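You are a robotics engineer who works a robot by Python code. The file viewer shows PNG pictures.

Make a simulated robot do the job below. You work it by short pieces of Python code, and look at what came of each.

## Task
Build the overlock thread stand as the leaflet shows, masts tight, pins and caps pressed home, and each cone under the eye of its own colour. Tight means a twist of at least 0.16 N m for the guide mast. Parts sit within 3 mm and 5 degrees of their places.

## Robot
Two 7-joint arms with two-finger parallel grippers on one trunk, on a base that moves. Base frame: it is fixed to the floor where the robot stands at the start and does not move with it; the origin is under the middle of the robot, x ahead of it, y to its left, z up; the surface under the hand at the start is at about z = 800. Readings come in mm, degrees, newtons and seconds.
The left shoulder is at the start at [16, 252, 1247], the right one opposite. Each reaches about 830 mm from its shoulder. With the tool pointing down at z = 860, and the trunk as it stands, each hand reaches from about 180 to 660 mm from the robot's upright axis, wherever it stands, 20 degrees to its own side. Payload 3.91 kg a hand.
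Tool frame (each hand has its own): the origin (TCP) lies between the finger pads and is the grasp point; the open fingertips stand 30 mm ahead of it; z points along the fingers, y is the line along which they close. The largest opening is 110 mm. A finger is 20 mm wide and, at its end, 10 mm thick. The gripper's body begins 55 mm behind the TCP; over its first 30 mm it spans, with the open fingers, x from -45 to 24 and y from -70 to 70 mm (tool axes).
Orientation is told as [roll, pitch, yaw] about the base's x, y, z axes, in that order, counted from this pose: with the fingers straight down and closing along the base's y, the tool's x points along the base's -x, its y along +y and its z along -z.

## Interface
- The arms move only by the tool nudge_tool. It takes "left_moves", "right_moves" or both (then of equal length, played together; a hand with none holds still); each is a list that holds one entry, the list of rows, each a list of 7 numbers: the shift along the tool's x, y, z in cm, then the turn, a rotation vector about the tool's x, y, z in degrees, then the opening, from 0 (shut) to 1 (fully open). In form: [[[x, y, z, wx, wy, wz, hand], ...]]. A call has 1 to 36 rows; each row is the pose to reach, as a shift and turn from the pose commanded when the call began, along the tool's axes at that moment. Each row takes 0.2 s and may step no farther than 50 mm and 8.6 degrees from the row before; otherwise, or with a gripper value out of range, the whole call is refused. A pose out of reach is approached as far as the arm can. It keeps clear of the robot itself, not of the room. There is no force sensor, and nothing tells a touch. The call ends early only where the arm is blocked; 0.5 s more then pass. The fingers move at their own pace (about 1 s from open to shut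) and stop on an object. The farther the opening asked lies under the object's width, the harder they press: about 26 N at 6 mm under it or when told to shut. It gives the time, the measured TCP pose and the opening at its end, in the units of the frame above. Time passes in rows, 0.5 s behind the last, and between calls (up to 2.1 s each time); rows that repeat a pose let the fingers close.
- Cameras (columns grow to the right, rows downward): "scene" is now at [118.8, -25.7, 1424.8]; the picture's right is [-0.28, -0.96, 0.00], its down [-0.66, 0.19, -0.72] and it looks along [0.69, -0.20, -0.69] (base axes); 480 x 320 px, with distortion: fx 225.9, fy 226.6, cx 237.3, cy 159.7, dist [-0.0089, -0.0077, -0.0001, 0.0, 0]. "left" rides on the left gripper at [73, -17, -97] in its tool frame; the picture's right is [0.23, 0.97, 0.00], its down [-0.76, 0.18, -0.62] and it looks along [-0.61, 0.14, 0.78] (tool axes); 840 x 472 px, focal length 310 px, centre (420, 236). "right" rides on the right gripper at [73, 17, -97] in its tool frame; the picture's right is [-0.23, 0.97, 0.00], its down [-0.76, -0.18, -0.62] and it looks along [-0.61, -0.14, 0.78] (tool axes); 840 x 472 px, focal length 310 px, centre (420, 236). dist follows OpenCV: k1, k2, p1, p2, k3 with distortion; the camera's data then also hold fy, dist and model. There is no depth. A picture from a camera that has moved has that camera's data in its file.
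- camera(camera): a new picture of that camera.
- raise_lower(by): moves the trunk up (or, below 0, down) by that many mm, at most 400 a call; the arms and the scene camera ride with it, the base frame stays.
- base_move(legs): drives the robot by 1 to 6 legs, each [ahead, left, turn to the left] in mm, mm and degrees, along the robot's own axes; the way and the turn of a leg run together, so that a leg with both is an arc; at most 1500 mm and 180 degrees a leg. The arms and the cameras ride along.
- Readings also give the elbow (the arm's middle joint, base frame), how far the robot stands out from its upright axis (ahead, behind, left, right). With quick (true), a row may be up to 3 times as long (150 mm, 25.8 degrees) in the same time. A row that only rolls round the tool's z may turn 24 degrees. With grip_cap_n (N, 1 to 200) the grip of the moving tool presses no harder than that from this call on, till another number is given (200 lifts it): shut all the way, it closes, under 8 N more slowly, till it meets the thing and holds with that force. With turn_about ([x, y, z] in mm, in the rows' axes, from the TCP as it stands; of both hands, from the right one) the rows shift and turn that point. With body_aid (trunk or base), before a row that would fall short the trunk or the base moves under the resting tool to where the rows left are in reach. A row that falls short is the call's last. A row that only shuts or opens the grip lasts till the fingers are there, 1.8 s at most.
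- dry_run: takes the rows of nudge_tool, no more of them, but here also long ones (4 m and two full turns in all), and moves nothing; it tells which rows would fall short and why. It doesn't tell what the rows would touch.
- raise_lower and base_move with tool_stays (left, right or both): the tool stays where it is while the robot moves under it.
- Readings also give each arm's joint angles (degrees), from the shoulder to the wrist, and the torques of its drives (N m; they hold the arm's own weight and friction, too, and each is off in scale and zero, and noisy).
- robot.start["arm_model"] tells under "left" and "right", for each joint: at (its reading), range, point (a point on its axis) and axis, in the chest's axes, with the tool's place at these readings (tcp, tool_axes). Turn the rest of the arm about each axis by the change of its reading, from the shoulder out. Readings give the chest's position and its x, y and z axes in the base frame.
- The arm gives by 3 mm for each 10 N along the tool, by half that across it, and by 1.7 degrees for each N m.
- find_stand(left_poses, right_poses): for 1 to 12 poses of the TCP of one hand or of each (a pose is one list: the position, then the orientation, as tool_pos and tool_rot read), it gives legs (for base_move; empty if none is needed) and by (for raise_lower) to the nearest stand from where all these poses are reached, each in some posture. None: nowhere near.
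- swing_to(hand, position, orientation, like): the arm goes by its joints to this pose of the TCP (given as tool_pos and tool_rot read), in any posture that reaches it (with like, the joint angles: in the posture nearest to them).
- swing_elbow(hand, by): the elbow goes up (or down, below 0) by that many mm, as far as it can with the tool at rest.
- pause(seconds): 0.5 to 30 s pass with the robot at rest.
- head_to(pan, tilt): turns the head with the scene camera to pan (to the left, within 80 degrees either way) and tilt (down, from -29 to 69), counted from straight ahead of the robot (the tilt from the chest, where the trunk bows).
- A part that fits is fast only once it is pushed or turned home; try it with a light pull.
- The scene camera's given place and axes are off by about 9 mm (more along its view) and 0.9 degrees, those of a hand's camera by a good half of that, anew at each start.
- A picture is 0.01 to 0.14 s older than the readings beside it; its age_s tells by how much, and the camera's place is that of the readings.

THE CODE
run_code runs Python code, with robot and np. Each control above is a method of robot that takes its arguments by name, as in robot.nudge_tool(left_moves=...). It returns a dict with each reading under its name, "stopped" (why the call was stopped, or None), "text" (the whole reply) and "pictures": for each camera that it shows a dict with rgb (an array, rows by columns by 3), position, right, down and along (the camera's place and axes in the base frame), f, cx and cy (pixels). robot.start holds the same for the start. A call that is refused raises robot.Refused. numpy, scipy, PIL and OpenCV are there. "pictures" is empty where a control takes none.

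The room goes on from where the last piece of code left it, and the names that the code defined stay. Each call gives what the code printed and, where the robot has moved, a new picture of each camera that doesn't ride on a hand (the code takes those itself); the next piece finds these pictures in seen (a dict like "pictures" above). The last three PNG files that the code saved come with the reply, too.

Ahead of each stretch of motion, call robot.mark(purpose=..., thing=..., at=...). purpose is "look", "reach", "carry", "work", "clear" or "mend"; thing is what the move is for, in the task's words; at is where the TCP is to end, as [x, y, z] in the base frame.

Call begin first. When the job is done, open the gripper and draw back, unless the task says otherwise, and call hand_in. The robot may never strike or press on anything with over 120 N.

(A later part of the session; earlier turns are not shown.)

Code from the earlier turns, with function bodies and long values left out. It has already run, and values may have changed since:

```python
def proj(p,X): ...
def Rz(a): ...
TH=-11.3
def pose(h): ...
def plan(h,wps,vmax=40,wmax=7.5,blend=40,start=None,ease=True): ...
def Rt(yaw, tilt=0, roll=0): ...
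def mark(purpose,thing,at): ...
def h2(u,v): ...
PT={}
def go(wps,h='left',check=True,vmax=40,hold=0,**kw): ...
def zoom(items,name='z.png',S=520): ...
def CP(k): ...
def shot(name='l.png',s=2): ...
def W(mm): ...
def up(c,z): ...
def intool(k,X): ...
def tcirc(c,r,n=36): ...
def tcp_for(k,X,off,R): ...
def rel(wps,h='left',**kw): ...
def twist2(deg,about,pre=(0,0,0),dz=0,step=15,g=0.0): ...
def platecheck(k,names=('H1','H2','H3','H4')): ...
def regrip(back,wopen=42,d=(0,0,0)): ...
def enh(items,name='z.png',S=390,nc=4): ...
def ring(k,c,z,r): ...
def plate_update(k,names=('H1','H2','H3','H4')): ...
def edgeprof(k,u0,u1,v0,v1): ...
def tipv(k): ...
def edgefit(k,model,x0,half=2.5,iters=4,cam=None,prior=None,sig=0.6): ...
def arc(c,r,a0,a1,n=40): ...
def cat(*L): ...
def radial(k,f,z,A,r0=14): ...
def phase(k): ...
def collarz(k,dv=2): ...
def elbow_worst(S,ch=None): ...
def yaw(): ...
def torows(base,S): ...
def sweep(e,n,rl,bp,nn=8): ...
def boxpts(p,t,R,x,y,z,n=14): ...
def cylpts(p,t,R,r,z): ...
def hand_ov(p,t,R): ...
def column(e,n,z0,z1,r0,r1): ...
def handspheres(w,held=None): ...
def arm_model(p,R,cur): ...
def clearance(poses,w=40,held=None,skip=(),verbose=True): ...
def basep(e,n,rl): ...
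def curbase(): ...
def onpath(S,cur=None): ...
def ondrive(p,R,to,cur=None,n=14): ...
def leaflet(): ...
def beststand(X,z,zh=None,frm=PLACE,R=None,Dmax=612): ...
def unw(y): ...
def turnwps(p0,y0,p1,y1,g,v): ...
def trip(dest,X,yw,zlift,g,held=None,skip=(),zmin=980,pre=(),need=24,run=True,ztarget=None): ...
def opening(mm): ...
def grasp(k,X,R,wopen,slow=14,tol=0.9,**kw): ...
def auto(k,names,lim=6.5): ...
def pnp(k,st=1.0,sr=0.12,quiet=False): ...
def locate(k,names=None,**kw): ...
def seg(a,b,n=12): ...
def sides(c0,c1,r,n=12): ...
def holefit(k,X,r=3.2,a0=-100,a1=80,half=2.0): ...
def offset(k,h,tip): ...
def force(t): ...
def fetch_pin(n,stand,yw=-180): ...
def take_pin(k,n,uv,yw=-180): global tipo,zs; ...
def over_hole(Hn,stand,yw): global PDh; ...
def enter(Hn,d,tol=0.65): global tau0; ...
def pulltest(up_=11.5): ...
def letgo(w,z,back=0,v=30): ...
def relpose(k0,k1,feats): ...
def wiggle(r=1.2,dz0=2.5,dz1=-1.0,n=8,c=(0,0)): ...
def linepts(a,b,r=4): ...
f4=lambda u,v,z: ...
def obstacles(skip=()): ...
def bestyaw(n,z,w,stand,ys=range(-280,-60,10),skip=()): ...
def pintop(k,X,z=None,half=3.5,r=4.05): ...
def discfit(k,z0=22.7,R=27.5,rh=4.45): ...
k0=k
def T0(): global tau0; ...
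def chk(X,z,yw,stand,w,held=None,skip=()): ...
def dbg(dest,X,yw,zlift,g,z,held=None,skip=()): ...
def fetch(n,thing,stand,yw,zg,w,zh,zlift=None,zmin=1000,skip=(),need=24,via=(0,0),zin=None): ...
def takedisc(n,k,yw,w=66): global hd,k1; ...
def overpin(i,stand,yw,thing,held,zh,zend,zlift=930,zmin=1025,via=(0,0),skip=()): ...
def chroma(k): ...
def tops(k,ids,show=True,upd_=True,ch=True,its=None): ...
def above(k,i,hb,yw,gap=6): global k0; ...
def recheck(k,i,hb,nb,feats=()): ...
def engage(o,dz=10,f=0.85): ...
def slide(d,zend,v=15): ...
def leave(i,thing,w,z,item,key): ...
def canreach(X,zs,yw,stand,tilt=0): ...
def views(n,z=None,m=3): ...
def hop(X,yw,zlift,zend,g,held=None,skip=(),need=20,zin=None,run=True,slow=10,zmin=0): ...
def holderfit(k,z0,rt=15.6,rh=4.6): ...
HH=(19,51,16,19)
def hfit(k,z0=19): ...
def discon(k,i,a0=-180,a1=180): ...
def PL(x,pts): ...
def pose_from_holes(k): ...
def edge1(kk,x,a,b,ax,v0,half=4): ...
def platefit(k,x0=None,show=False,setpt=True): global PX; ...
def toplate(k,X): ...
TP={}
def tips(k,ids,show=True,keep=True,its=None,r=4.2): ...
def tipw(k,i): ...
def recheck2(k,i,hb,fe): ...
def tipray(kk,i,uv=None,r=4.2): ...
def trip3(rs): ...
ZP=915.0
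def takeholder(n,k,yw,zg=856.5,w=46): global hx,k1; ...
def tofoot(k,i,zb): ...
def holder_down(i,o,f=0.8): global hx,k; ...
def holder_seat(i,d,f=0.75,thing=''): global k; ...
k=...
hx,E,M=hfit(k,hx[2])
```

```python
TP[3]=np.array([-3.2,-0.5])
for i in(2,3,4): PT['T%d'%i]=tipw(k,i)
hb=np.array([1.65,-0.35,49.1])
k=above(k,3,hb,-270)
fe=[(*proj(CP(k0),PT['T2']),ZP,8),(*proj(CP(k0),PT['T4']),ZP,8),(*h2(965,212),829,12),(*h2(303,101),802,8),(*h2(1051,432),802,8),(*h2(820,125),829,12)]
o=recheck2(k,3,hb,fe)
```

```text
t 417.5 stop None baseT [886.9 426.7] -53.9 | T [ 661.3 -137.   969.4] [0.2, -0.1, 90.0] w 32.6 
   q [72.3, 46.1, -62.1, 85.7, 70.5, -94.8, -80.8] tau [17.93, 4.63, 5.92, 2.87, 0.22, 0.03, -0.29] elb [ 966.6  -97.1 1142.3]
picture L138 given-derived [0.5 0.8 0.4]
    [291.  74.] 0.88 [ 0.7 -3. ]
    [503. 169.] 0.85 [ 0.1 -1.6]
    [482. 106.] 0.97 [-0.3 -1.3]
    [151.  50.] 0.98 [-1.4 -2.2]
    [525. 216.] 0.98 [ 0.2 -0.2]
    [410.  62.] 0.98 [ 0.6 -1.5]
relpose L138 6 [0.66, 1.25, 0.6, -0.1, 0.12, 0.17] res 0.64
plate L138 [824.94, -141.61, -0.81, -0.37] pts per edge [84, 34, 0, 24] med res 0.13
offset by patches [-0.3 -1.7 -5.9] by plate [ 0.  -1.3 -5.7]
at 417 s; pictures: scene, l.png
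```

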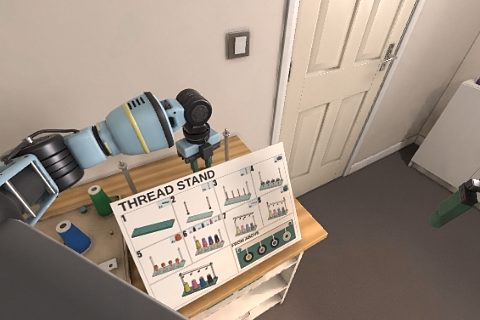

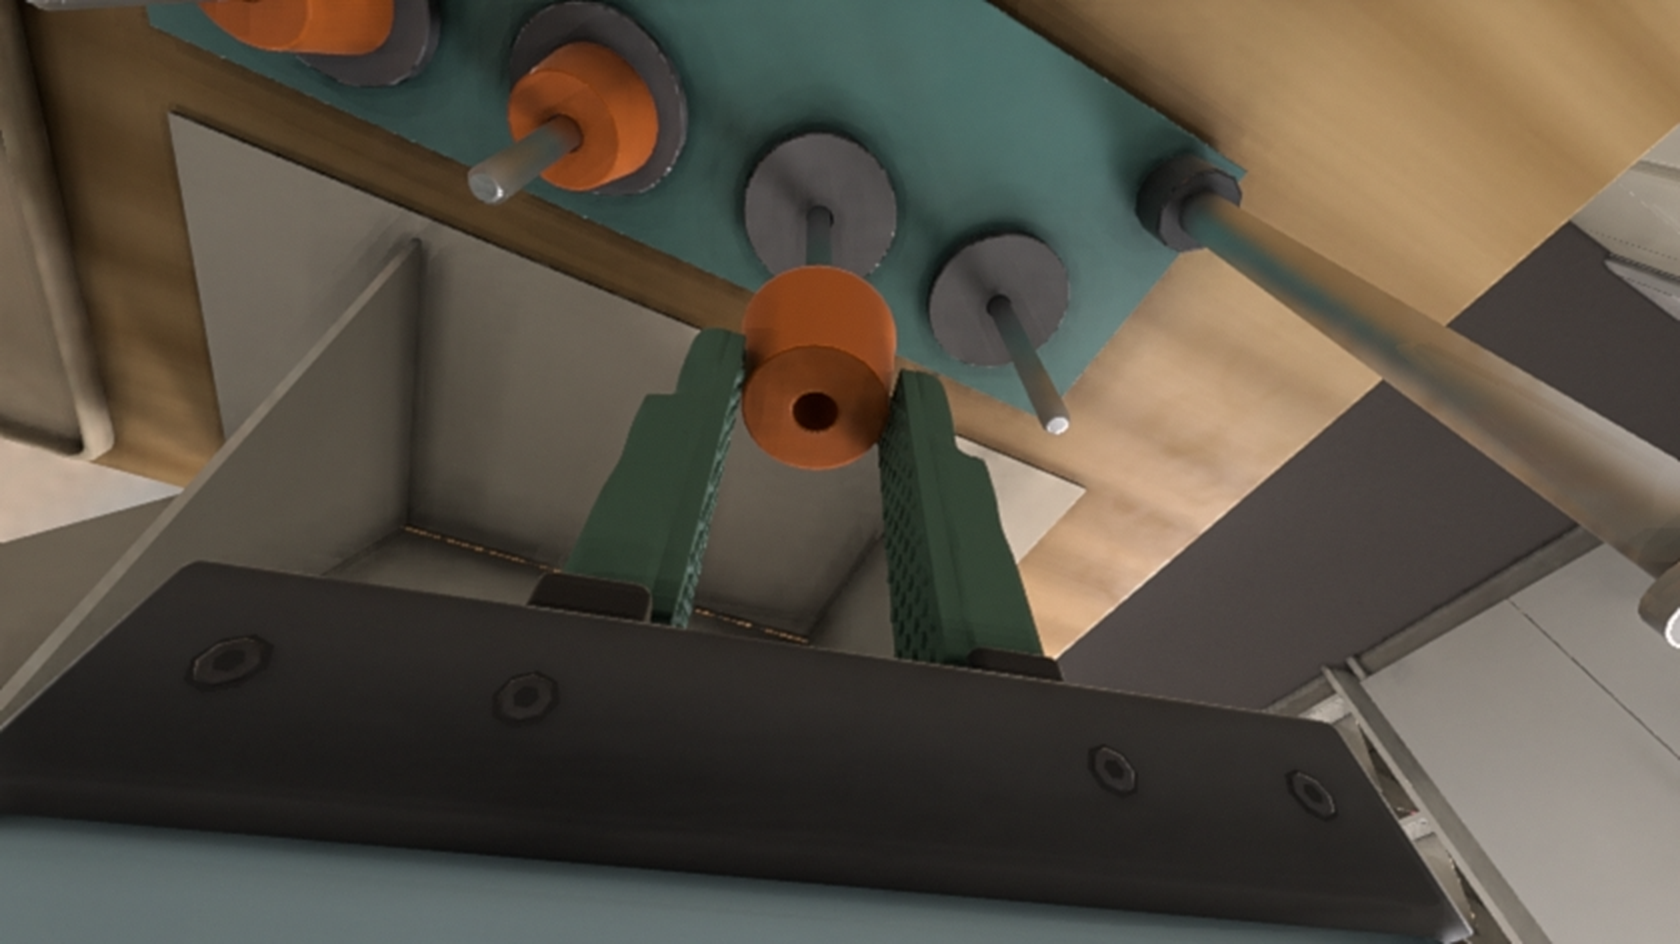

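```python
d=holder_down(3,o)
```

```text
t 419.0 stop None baseT [886.9 426.7] -53.9 | T [ 661.1 -137.1  958.8] [0.0, -0.1, 89.6] w 32.6 
   q [71.4, 45.9, -62.4, 85.1, 69.9, -93.7, -81.7] tau [17.71, 4.24, 5.37, 3.19, 0.22, 0.31, -0.2] elb [ 965.   -92.  1139.5]
force [-1.3  0.  -1.3]
picture L139 given-derived [ 1.2 -0.3  0.2]
holder top [ 1.2 -0.  16.9] bottom [ 1.8 -0.3]
plate L139 [824.38, -141.09, -0.74, -0.25] pts per edge [78, 35, 1, 24] med res 0.12
to foot [ 2.7 -0.4 -0.2]
t 421.0 stop None baseT [886.9 426.7] -53.9 | T [ 662.8 -137.6  906.4] [0.1, -0.1, 89.6] w 32.6 
   q [67.1, 44.6, -63.6, 81.6, 67.1, -88.0, -83.5] tau [17.2, 5.46, 5.01, 3.5, 0.21, 0.1, -0.21] elb [ 966.2  -85.3 1118.9]
picture L140 given-derived [ 1.6 -1.5  0.6]
holder top [ 0.8 -0.1 17.7] bottom [ 1.5 -0.3]
plate L140 [823.96, -140.24, -0.76, -1.31] pts per edge [56, 38, 0, 23] med res 0.12
to foot [ 0.6  1.  -1.3]
at 421 s; pictures: scene, z0.png, z.png, l.png
```

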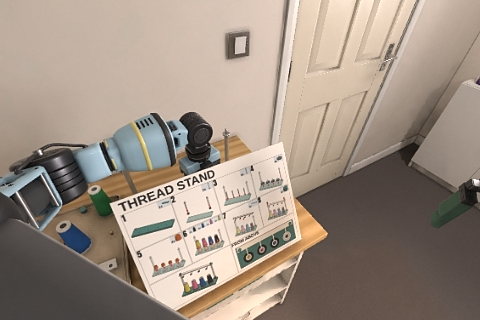

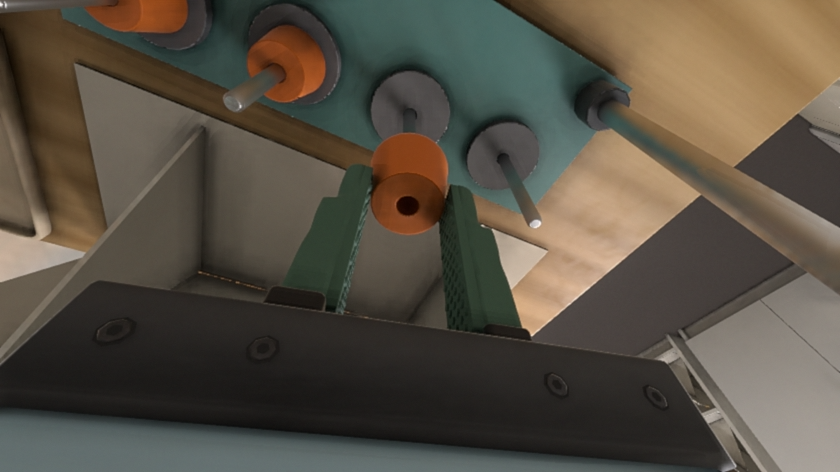

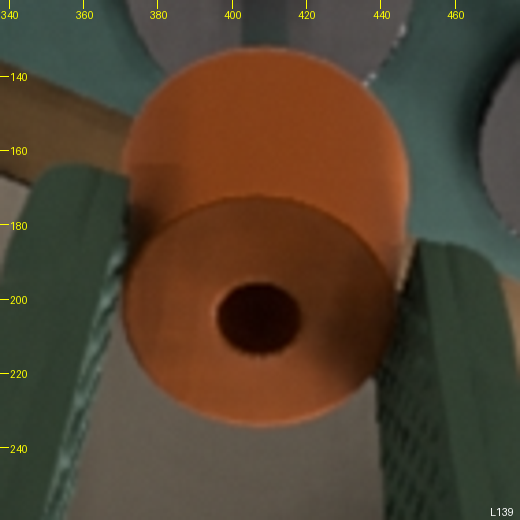

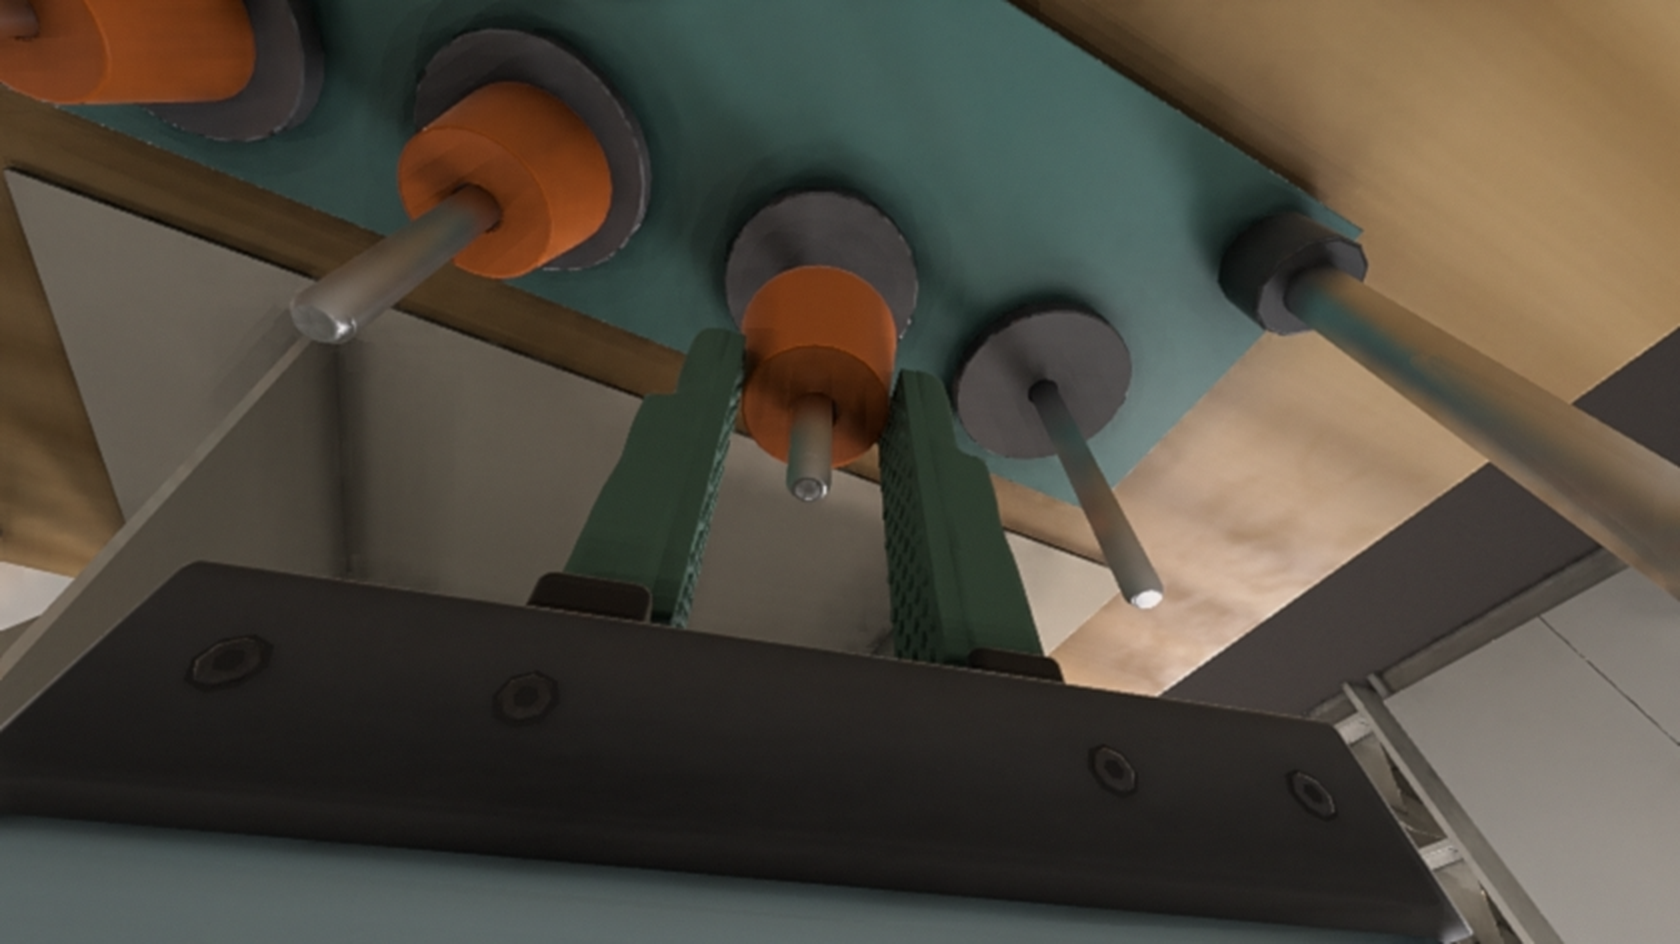

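```python
holder_seat(3,d,f=0.35,thing='cone holder on pin 3');tips(k,[2,3,4])
```

```text
t 422.5 stop None baseT [886.9 426.7] -53.9 | T [ 662.3 -136.4  876.7] [0.0, -0.1, 89.6] w 32.6 
   q [65.0, 43.2, -64.4, 78.8, 65.6, -84.9, -84.4] tau [16.44, 4.53, 4.66, 2.98, 0.22, 0.46, -0.35] elb [ 964.6  -82.9 1102.8]
force [-2.  -0.3 -2.9]
picture L141 given-derived [ 1.3 -0.7  1.7]
holder top [ 0.2 -0.1 18.2] bottom [ 1.6 -0.5]
t 424.4 stop None baseT [886.9 426.7] -53.9 | T [ 663.1 -137.3  975.7] [0.0, -0.2, 89.6] w 46.6 
   q [72.9, 46.8, -62.2, 86.2, 71.1, -95.2, -81.4] tau [18.24, 4.71, 5.67, 3.34, 0.19, 0.08, -0.23] elb [ 967.8  -97.9 1145.1]
picture L142 given-derived [ 1.7 -0.4  0.6]
plate L142 [824.08, -139.65, -0.72, 0.47] pts per edge [97, 36, 0, 24] med res 0.13
L142 tip 2 off its foot [-2.3  1.2] score 21.1
L142 tip 3 off its foot [-2.3  1.8] score 24.2
L142 tip 4 off its foot [-4.7 -3.5] score 13.4
at 424 s; pictures: scene, z0.png, l.png, z.png
```

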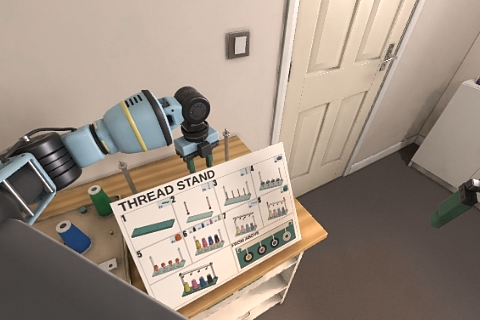

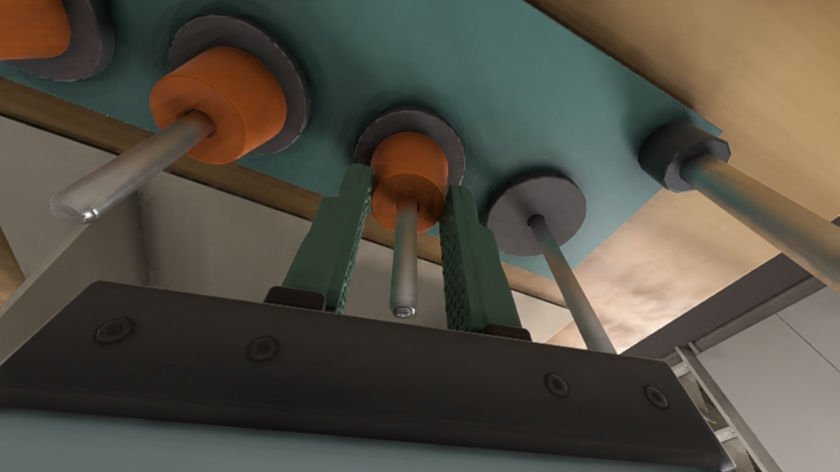

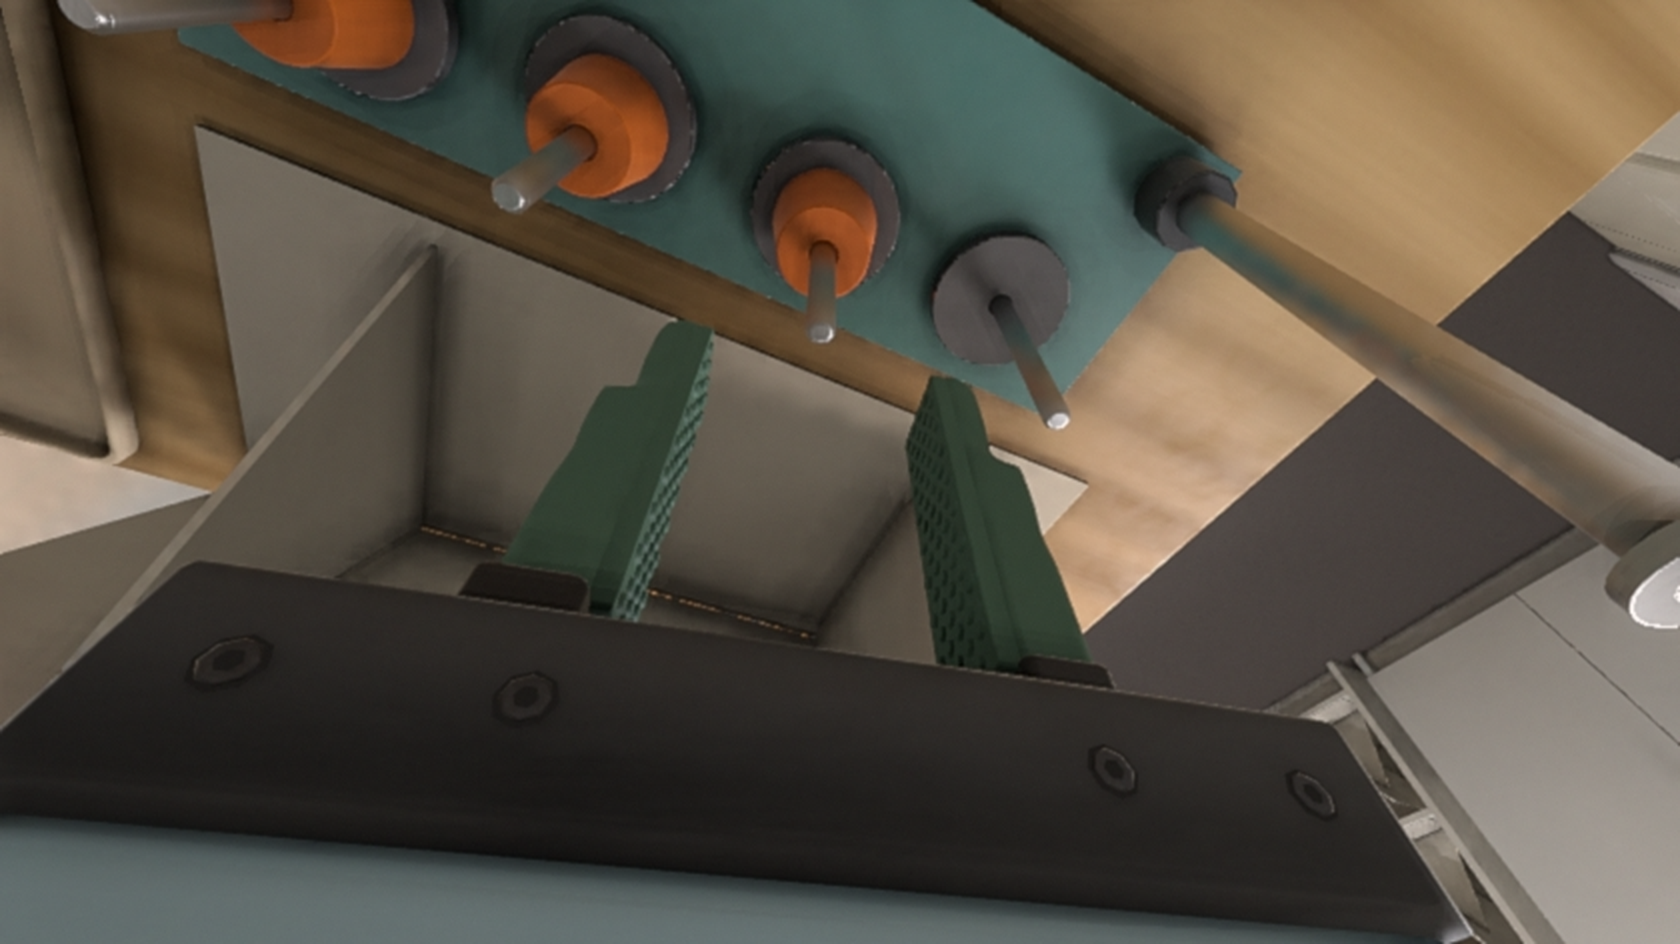

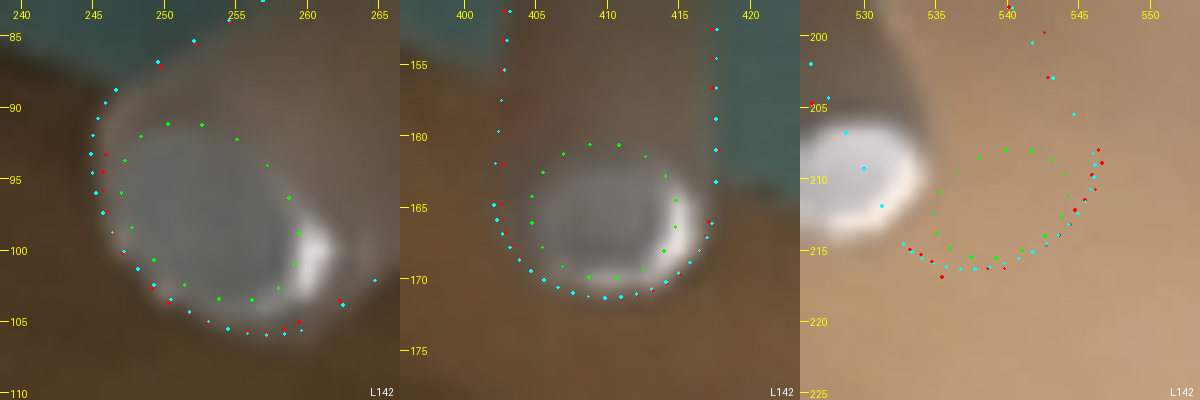

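```python
TP[4]=np.array([1.9,-1.8])
def true_pin(i,k,yw,first=False):
    """grip the pin's top, press it down, return where it stands"""
    R=Rt(yw);tip=tipw(k,i);foot=up(PT['H%d'%i],ZP);lx=(tip-foot)@R[:,0]
    c=tcp_for(k,up(foot+lx*R[:,0],929),np.zeros(3),R);mark('mend','spool pin %d, to set it upright and press it home'%i,c)
    p=pose('left')[0];wps=[] if first else [(up(c,p[2]),R,W(26),30)]
    wps+=[(c+[0,0,12],R,W(22),25),(c,R,W(18),6)]
    clearance(onpath(plan('left',wps)),22,None,['P%d'%i])
    go(wps+[(c+[0,0,-.1],R,0.0,1)]);T0();kk=shot('z1.png',1);platefit(kk)
    d=offset(kk,intool(kk,up(PT['H%d'%i],ZP)),np.array([-0*lx,0,pose('left')[0][2]-ZP]));print('hand to foot',d,'lean x',lx)
    return kk,lx
k,lx=true_pin(3,k,-270,True);tips(k,[3],keep=False)
```

```text
clear [('finger/D3', 42), ('finger/P4', 47), ('finger/P2', 49), ('body/sR', 60), ('forearm/leaflet', 60)] reach 511 517 q2 43 44
t 425.4 stop None baseT [886.9 426.7] -53.9 | T [ 663.2 -136.7  931.5] [0.1, -0.2, 90.1] w 7.2 
   q [69.0, 45.6, -63.2, 83.8, 68.5, -90.4, -81.9] tau [14.99, 5.41, 4.1, 2.61, 0.02, 0.15, -0.25] elb [ 971.3  -89.1 1129.3]
picture L143 given-derived [0.5 0.4 1.5]
plate L143 [824.14, -141.12, -0.78, -0.14] pts per edge [88, 36, 1, 24] med res 0.12
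hand to foot [ 1.  -2.3 -0.1] lean x -2.189361586806911
L143 tip 3 off its foot [ 4.8 -1.2] score 10.6
at 425 s; pictures: scene, z1.png, z.png
```

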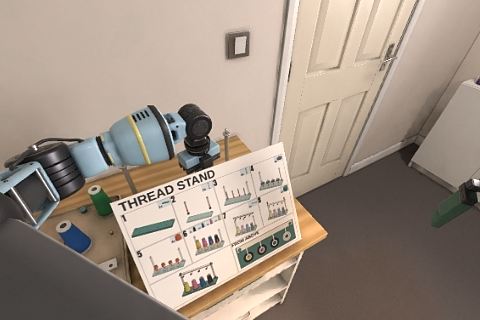

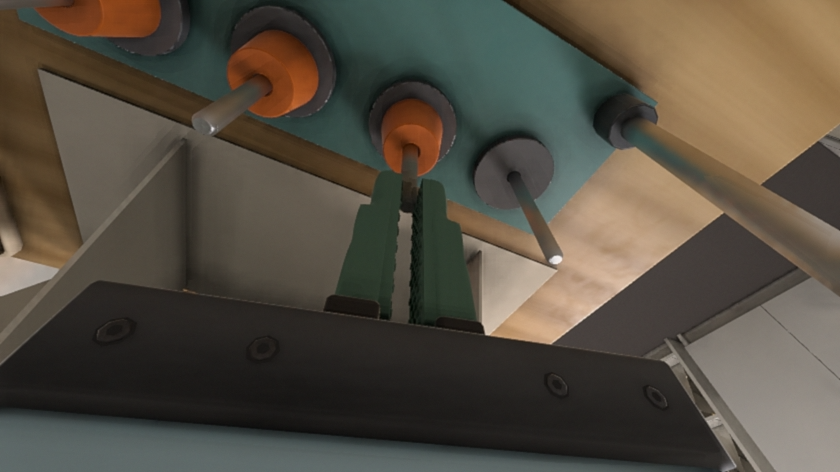

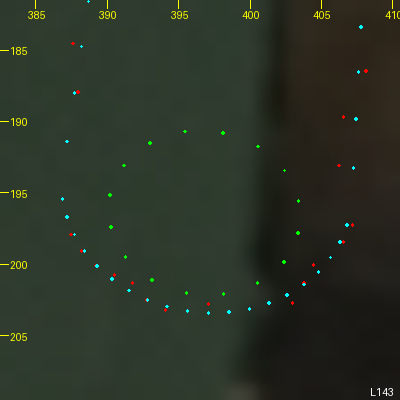

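```python
tau0=np.array([17.7,5.0,5.4,3.3,0.2,0.15,-0.25]);print(force(tau0))
rel([((0.8,-1.8,0),0.0,2),((0.8,-1.8,-6),0.0,3)]);print(force(tau0))
rel([((0,0,8),0.0,3)]);print(force(tau0))
k=shot('z1.png',1);platefit(k);d=offset(k,intool(k,up(PT['H3'],ZP)),np.array([0,0,pose('left')[0][2]-ZP]));print(d)
zoom([(k,408,195,25,[tcirc(intool(k,up(PT['H3'],ZP)),2.75,16),tcirc(intool(k,up(PT['H3'],ZP-1.3)),4.2,24)])])
```

```text
[ 0.2 -0.9 -5.3]
t 426.6 stop None baseT [886.9 426.7] -53.9 | T [ 664.3 -137.1  932.1] [0.4, -0.3, 90.2] w 7.1 
   q [68.9, 45.7, -63.1, 83.6, 68.5, -90.2, -82.1] tau [11.77, 4.13, 1.73, 1.4, -0.08, 0.21, -0.32] elb [ 971.3  -89.1 1129.3]
[ -0.9  -1.1 -12.9]
t 427.9 stop None baseT [886.9 426.7] -53.9 | T [ 664.7 -137.   932.1] [0.3, 0.1, 90.1] w 7.1 
   q [68.9, 45.9, -63.1, 84.2, 68.4, -90.4, -81.8] tau [17.75, 5.46, 5.01, 4.39, 0.32, 0.1, -0.17] elb [ 972.4  -89.2 1129.5]
[0.7 0.8 0.8]
picture L144 given-derived [ 1.   1.  -0.9]
plate L144 [824.73, -140.72, -0.79, 0.71] pts per edge [86, 37, 0, 24] med res 0.14
[ 0.1 -1.5  0.7]
at 428 s; pictures: scene, z1.png, z.png
```

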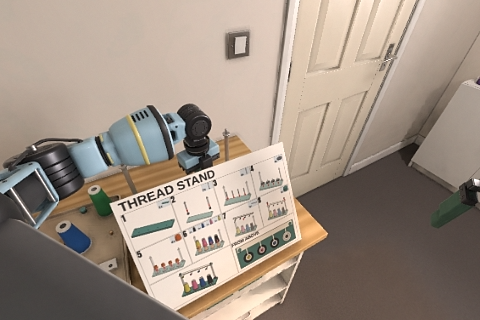

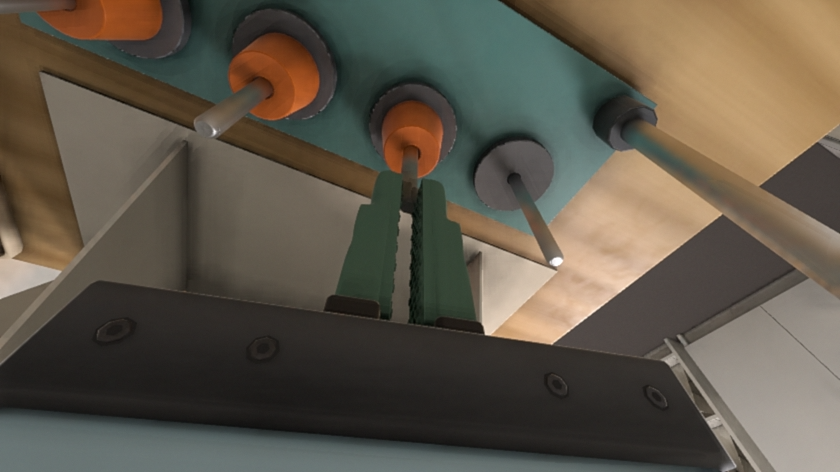

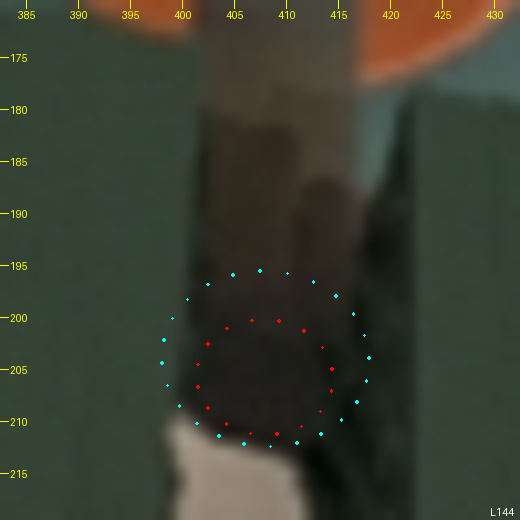

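```python
TP[2]=np.array([-2.0,1.4]);TP[3]=np.zeros(2)
def true_pin(i,k,yw,pre=()):
    R=Rt(yw);tip=tipw(k,i);foot=up(PT['H%d'%i],ZP);lx=(tip-foot)@R[:,0]
    c=tcp_for(k,up(foot+lx*R[:,0],929),np.zeros(3),R);mark('mend','spool pin %d, to set it upright and press it home'%i,c)
    wps=list(pre)+[(c+[0,0,14],R,W(24),25),(c,R,W(20),6)]
    clearance(onpath(plan('left',wps)),24,None,['P%d'%i,'P%d'%(i+1)])
    go(wps);T0();kk=shot('z1.png',1);platefit(kk);tips(kk,[i],keep=False)
    d=offset(kk,intool(kk,up(PT['H%d'%i],ZP)),np.array([0,0,pose('left')[0][2]-ZP]));print('hand to foot',d,'lean x',lx)
    return kk,d
p,R=pose('left')
pre=[(p+[0,0,.1],R,W(24),3),(p+[0,0,.3],R,W(24),.2),(up(p,960),R,W(24),25),(up(PT['H2'],960),R,W(24),30)]
k,d=true_pin(2,k,-270,pre);tips(k,[2,3],keep=False)
```

```text
clear [('finger/D2', 43), ('finger/D3', 45), ('finger/P1', 47), ('finger/P4', 48), ('cam/sL', 49)] reach 460 516 q2 44 58
t 430.6 stop None baseT [886.9 426.7] -53.9 | T [ 744.  -138.7  929.3] [0.0, 0.0, 90.1] w 20.0 
   q [62.2, 59.1, -60.7, 97.7, 71.0, -88.1, -80.7] tau [14.19, 6.71, 5.29, 3.08, 0.22, 0.21, -0.29] elb [1049.7  -98.7 1141.4]
picture L145 given-derived [ 2.2 -0.2  1.6]
plate L145 [823.28, -140.98, -0.71, -0.62] pts per edge [70, 64, 14, 24] med res 0.13
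L145 tip 2 off its foot [-0.9  0.8] score 25.4
hand to foot [-0.7 -1.3 -0.6] lean x -1.7878132226551888
L145 tip 2 off its foot [-0.9  0.8] score 25.4
L145 tip 3 off its foot [-0.5  0.7] score 13.0
at 431 s; pictures: scene, z1.png, z.png
```

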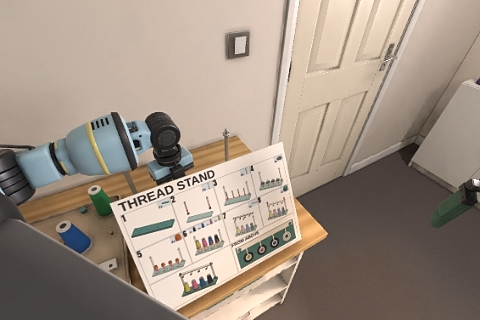

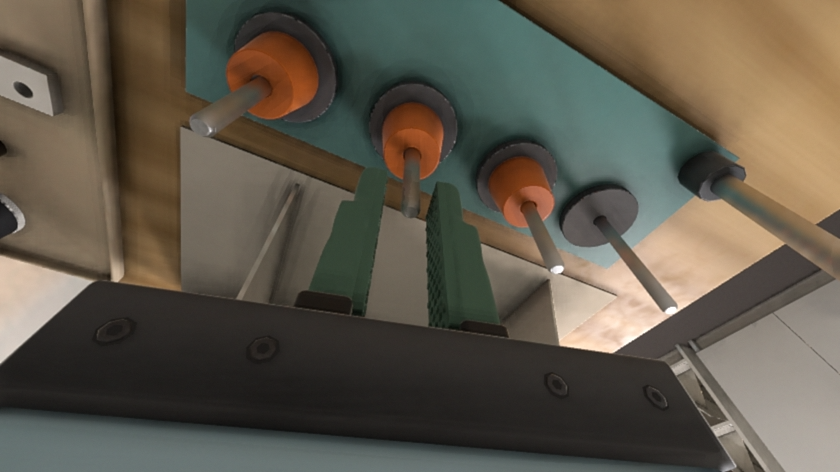

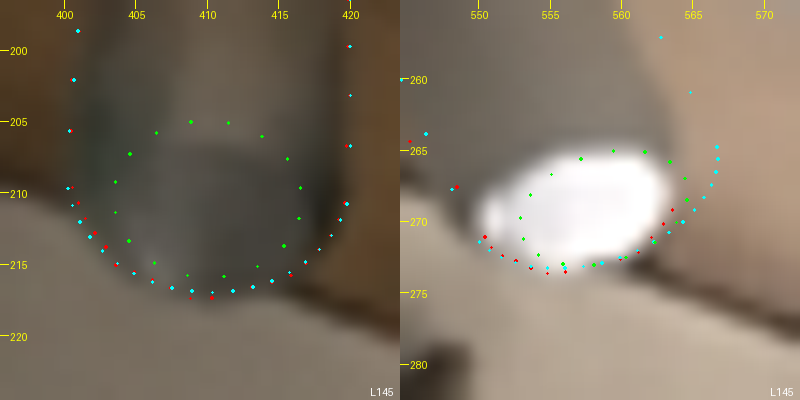

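```python
rel([((0,0,-.05),0.0,1),((0.2,-0.9,-.1),0.0,1),((0.2,-0.9,-7),0.0,3.5)]);print(force(tau0))
p,R=pose('left')
mark('clear','spool pin 2',up(PT['H2'],975))
go([(p+[0,0,7],R,0.0,3.5),(p+[0,0,7.1],R,W(30),3),(p+[0,0,7.3],R,W(30),.2),(up(p,982),R,W(46),30)])
k=shot('z1.png',1);platefit(k);tips(k,[1,2,3])
```

```text
t 432.3 stop None baseT [886.9 426.7] -53.9 | T [ 743.4 -138.8  930. ] [0.2, 0.2, 90.1] w 6.9 
   q [63.2, 59.2, -62.3, 97.2, 71.4, -87.1, -80.9] tau [8.76, 5.94, 1.25, 1.42, 0.19, 0.39, -0.29] elb [1049.7  -96.1 1142.2]
[ -0.6  -0.7 -13.3]
t 434.5 stop None baseT [886.9 426.7] -53.9 | T [ 743.4 -135.5  975.8] [0.0, 0.1, 90.1] w 45.7 
   q [66.9, 60.3, -60.0, 100.3, 74.4, -93.0, -79.5] tau [14.99, 6.64, 6.06, 2.52, 0.23, 0.13, -0.22] elb [1050.9 -101.4 1156.6]
picture L146 given-derived [-0.1 -2.1 -0.1]
plate L146 [824.51, -138.53, -0.75, -0.29] pts per edge [94, 62, 13, 24] med res 0.13
L146 tip 1 off its foot [-0.6  0.8] score 28.1
L146 tip 2 off its foot [-0.3  0. ] score 25.4
L146 tip 3 off its foot [-0.2  1. ] score 18.2
at 434 s; pictures: scene, z1.png, z.png
```

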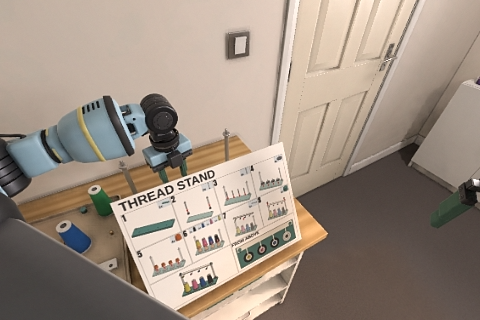

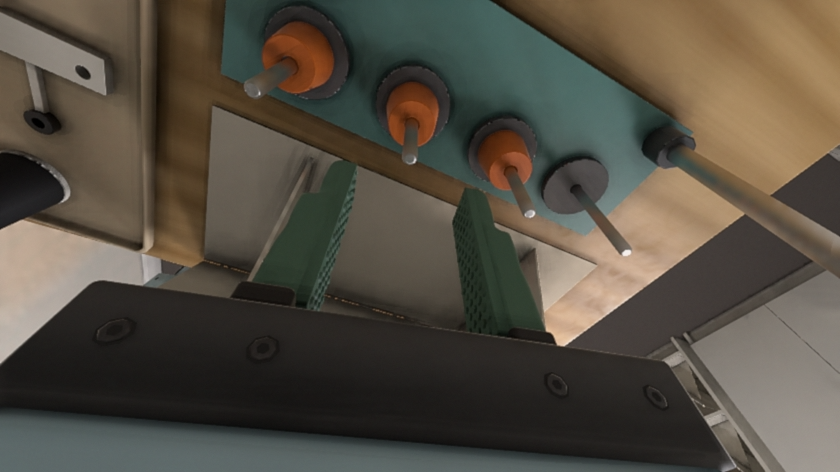

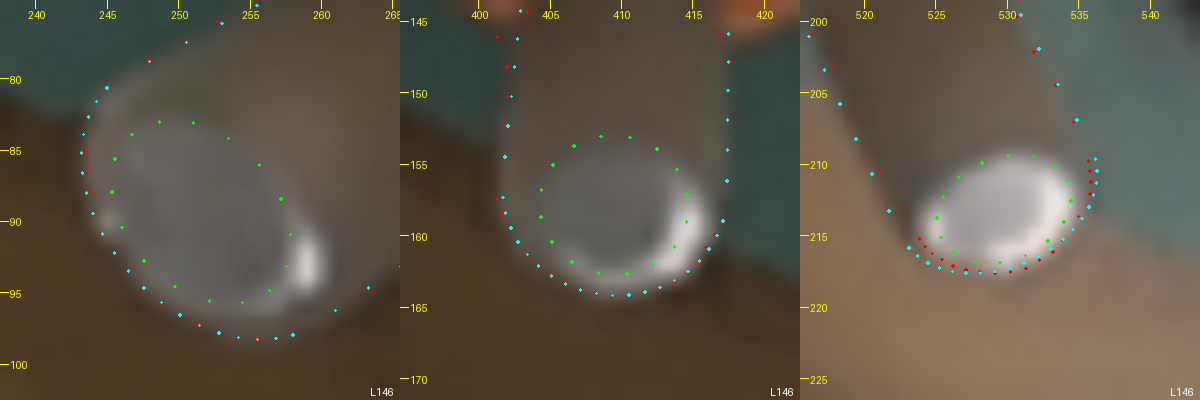

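```python
canreach(PT['hA'],[1050,980,920,880,856],-280,(815,510,-12))
chk(PT['hA'],856,-280,(815,510,-12),46,None,['hA'])
k=fetch('hA','orange cone holder',(815,510,-12),-280,856,46,908,zlift=1010,zmin=1075)
```

```text
(815, 510, -12) -280 every row is in reach
clear [('finger/rim', 21), ('body/black', 32), ('elbow/endwall', 43), ('finger/black', 44), ('body-/black', 61)] reach 366 418 q2 75 78
transit z 1075 T [ 851.6 -108.8 1075. ] yaw -270 -322
clear [('finger/leaflet', 29), ('elbow/endwall', 43), ('body-/leaflet', 60), ('finger/sL', 61), ('body/leaflet', 63)] reach 366 447 q2 59 78
t 436.9 stop None baseT [886.9 426.7] -53.9 | T [ 852.5 -110.2 1075. ] [0.2, -0.2, 38.2] w 45.7 
   q [68.8, 82.4, -52.9, 121.0, 89.7, -97.0, -129.5] tau [9.82, 7.86, 5.7, 1.24, 0.17, 0.24, -0.2] elb [1161.7  -87.5 1229.7]
t 439.2 stop None baseT [809.2 512.7] -14.0 | T [1132.8   81.4 1074.1] [0.1, -0.2, 78.1] w 45.7 
   q [68.7, 82.5, -53.0, 121.0, 89.7, -96.9, -129.5] tau [9.99, 6.66, 5.18, 0.53, 0.18, 0.11, -0.21] elb [1350.5  296.3 1228.1]
clear [('finger/rim', 21), ('body/black', 32), ('finger/black', 44), ('elbow/endwall', 51), ('body-/black', 61)] reach 365 415 q2 79 80
t 441.3 stop None baseT [809.  512.9] -14.0 | T [1146.8   88.7  909. ] [-0.2, -0.1, 80.2] w 45.7 
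   q [51.2, 80.5, -63.6, 115.4, 73.4, -73.5, -129.2] tau [8.79, 10.17, 5.01, 2.5, 0.06, 0.2, -0.28] elb [1349.2  303.3 1195.6]
picture L147 given-derived [ 1.3 -0.9 -1.1]
pnp L147 ['black', 'hA'] [0.15, 0.85, 0.47, -0.01, 0.05, -0.09] maxres 0.08
hA in tool [ 1.8  0.7 70.4]
at 441 s; pictures: scene, l.png
```

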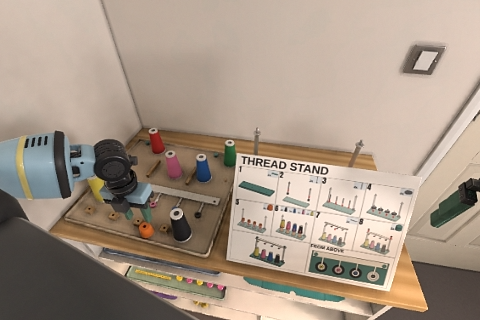

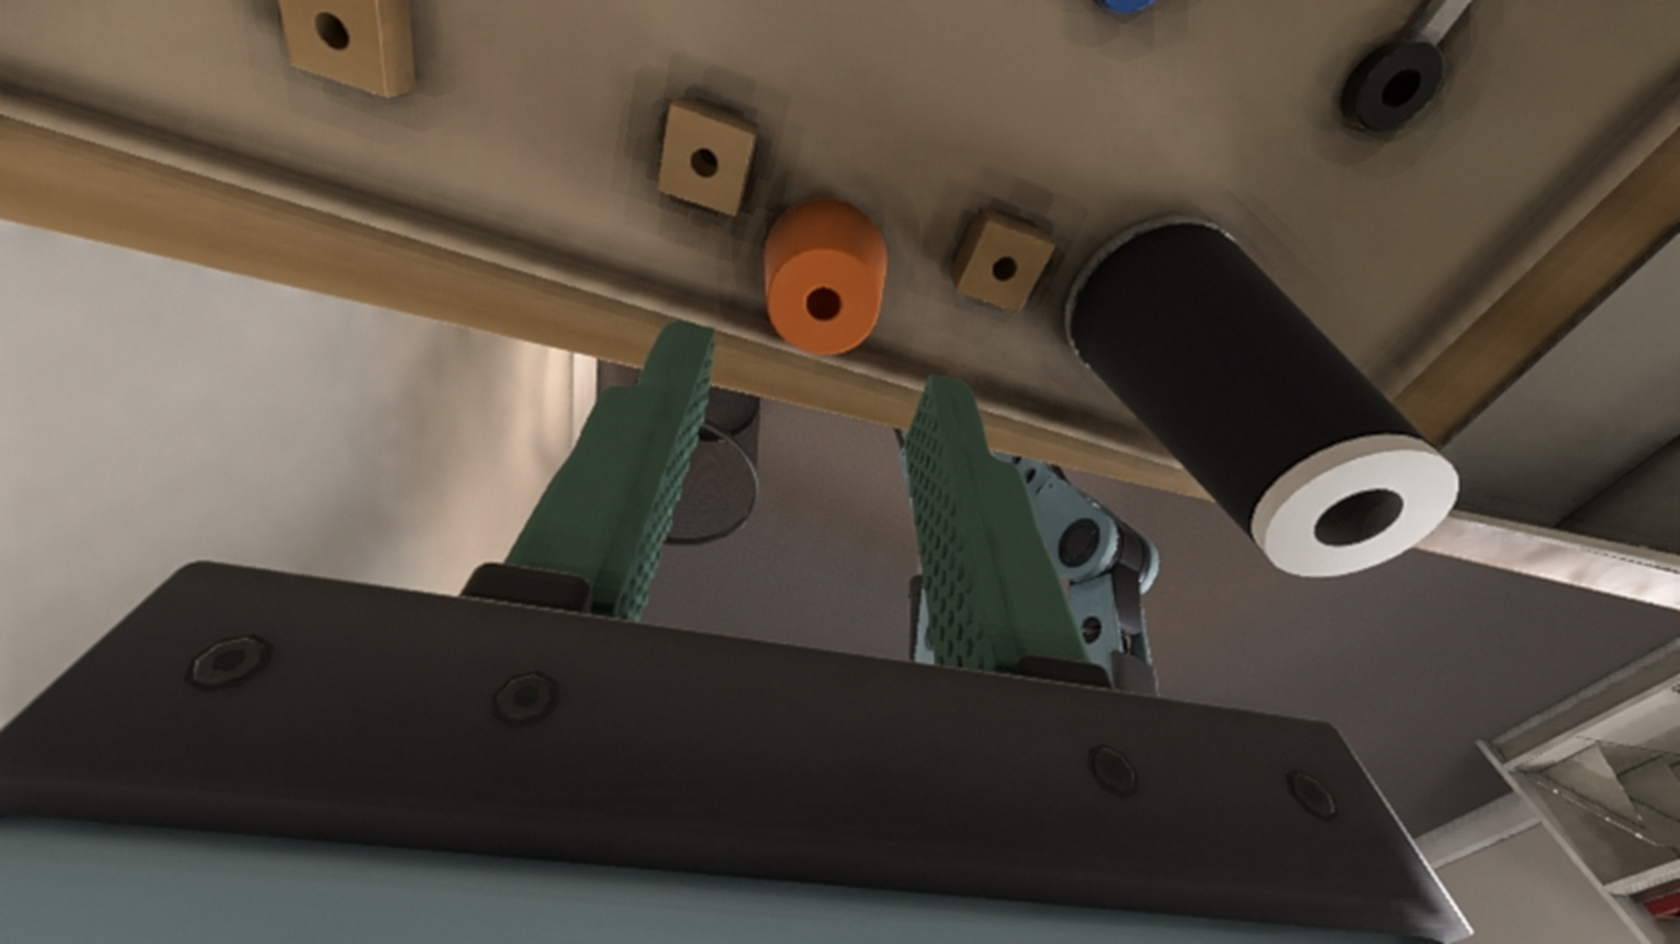

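```python
takeholder('hA',k,-280)
k=overpin(4,(835,430,-56),-276,'orange cone holder onto the right-hand pin',HH,1040,879,zlift=975,zmin=1060)
platefit(k);tips(k,[2,3,4]);hx,E,M=hfit(k,hx[2])
```

```text
t 442.8 stop None baseT [809.  512.9] -14.0 | T [1144.8   85.7  855.9] [-0.2, -0.1, 80.2] w 45.7 
   q [47.3, 75.8, -66.0, 109.5, 68.6, -68.4, -129.6] tau [8.85, 10.64, 4.59, 2.3, 0.1, 0.17, -0.25] elb [1337.7  290.7 1170.9]
off in tool [-1.3 -1.6 -0.1]
t 443.9 stop None baseT [809.  512.9] -14.0 | T [1148.4   87.2  856.6] [0.4, 0.0, 80.0] w 32.1 
   q [47.1, 76.4, -65.9, 109.7, 69.1, -67.6, -130.0] tau [10.42, 11.4, 4.92, 2.83, 0.15, 0.17, -0.16] elb [1339.1  297.  1170.4]
picture L148 given-derived [ 0.3 -0.   0.1]
holder top [ 0.6 -0.  15.5] bottom [ 0.7 -0.6]
transit z 1060 T [1001.2  -74.9 1060. ] yaw -280 -234
clear [('held/sL', 36), ('held/sR', 40), ('finger/sR', 48), ('finger/sL', 50), ('elbow/endwall', 54)] reach 377 514 q2 44 79
t 446.8 stop None baseT [809.  512.9] -14.0 | T [ 999.9  -71.4 1060.4] [-0.1, 0.3, 125.7] w 32.1 
   q [80.5, 44.6, -58.4, 84.7, 73.5, -105.4, -85.3] tau [18.09, 3.95, 5.35, 3.14, 0.18, 0.22, -0.3] elb [1201.6  148.7 1178.4]
t 449.3 stop None baseT [837.1 430.4] -55.5 | T [ 591.6 -133.  1060. ] [0.1, 0.3, 84.0] w 32.1 
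   q [80.4, 44.7, -58.4, 84.7, 73.5, -105.4, -85.3] tau [18.31, 3.99, 5.03, 3.32, 0.11, 0.18, -0.29] elb [ 888.9  -99.4 1176. ]
clear [('body/sR', 21), ('neck/sR', 22), ('wrist/sR', 24), ('cam/sR', 27), ('body/P3', 31)] reach 518 548 q2 39 43
t 450.5 stop None baseT [837.1 430.3] -55.5 | T [ 584.5 -135.9 1040.6] [0.1, 0.3, 83.9] w 32.2 
   q [79.1, 43.4, -59.1, 82.5, 72.0, -103.2, -86.4] tau [18.72, 3.43, 4.8, 3.14, 0.15, 0.17, -0.24] elb [ 884.2  -98.3 1169.6]
picture L149 given-derived [ 0.7 -0.8  0.7]
plate L149 [823.88, -140.69, -0.91, -0.01] pts per edge [114, 4, 0, 31] med res 0.13
L149 tip 2 off its foot [0.1 0.1] score 27.5
L149 tip 3 off its foot [0.8 0.9] score 26.3
L149 tip 4 off its foot [ 2.7 -1.9] score 20.7
holder top [ 0.4  0.2 15.7] bottom [ 0.4 -0.4]
at 450 s; pictures: scene, z1.png, l.png, z.png
```

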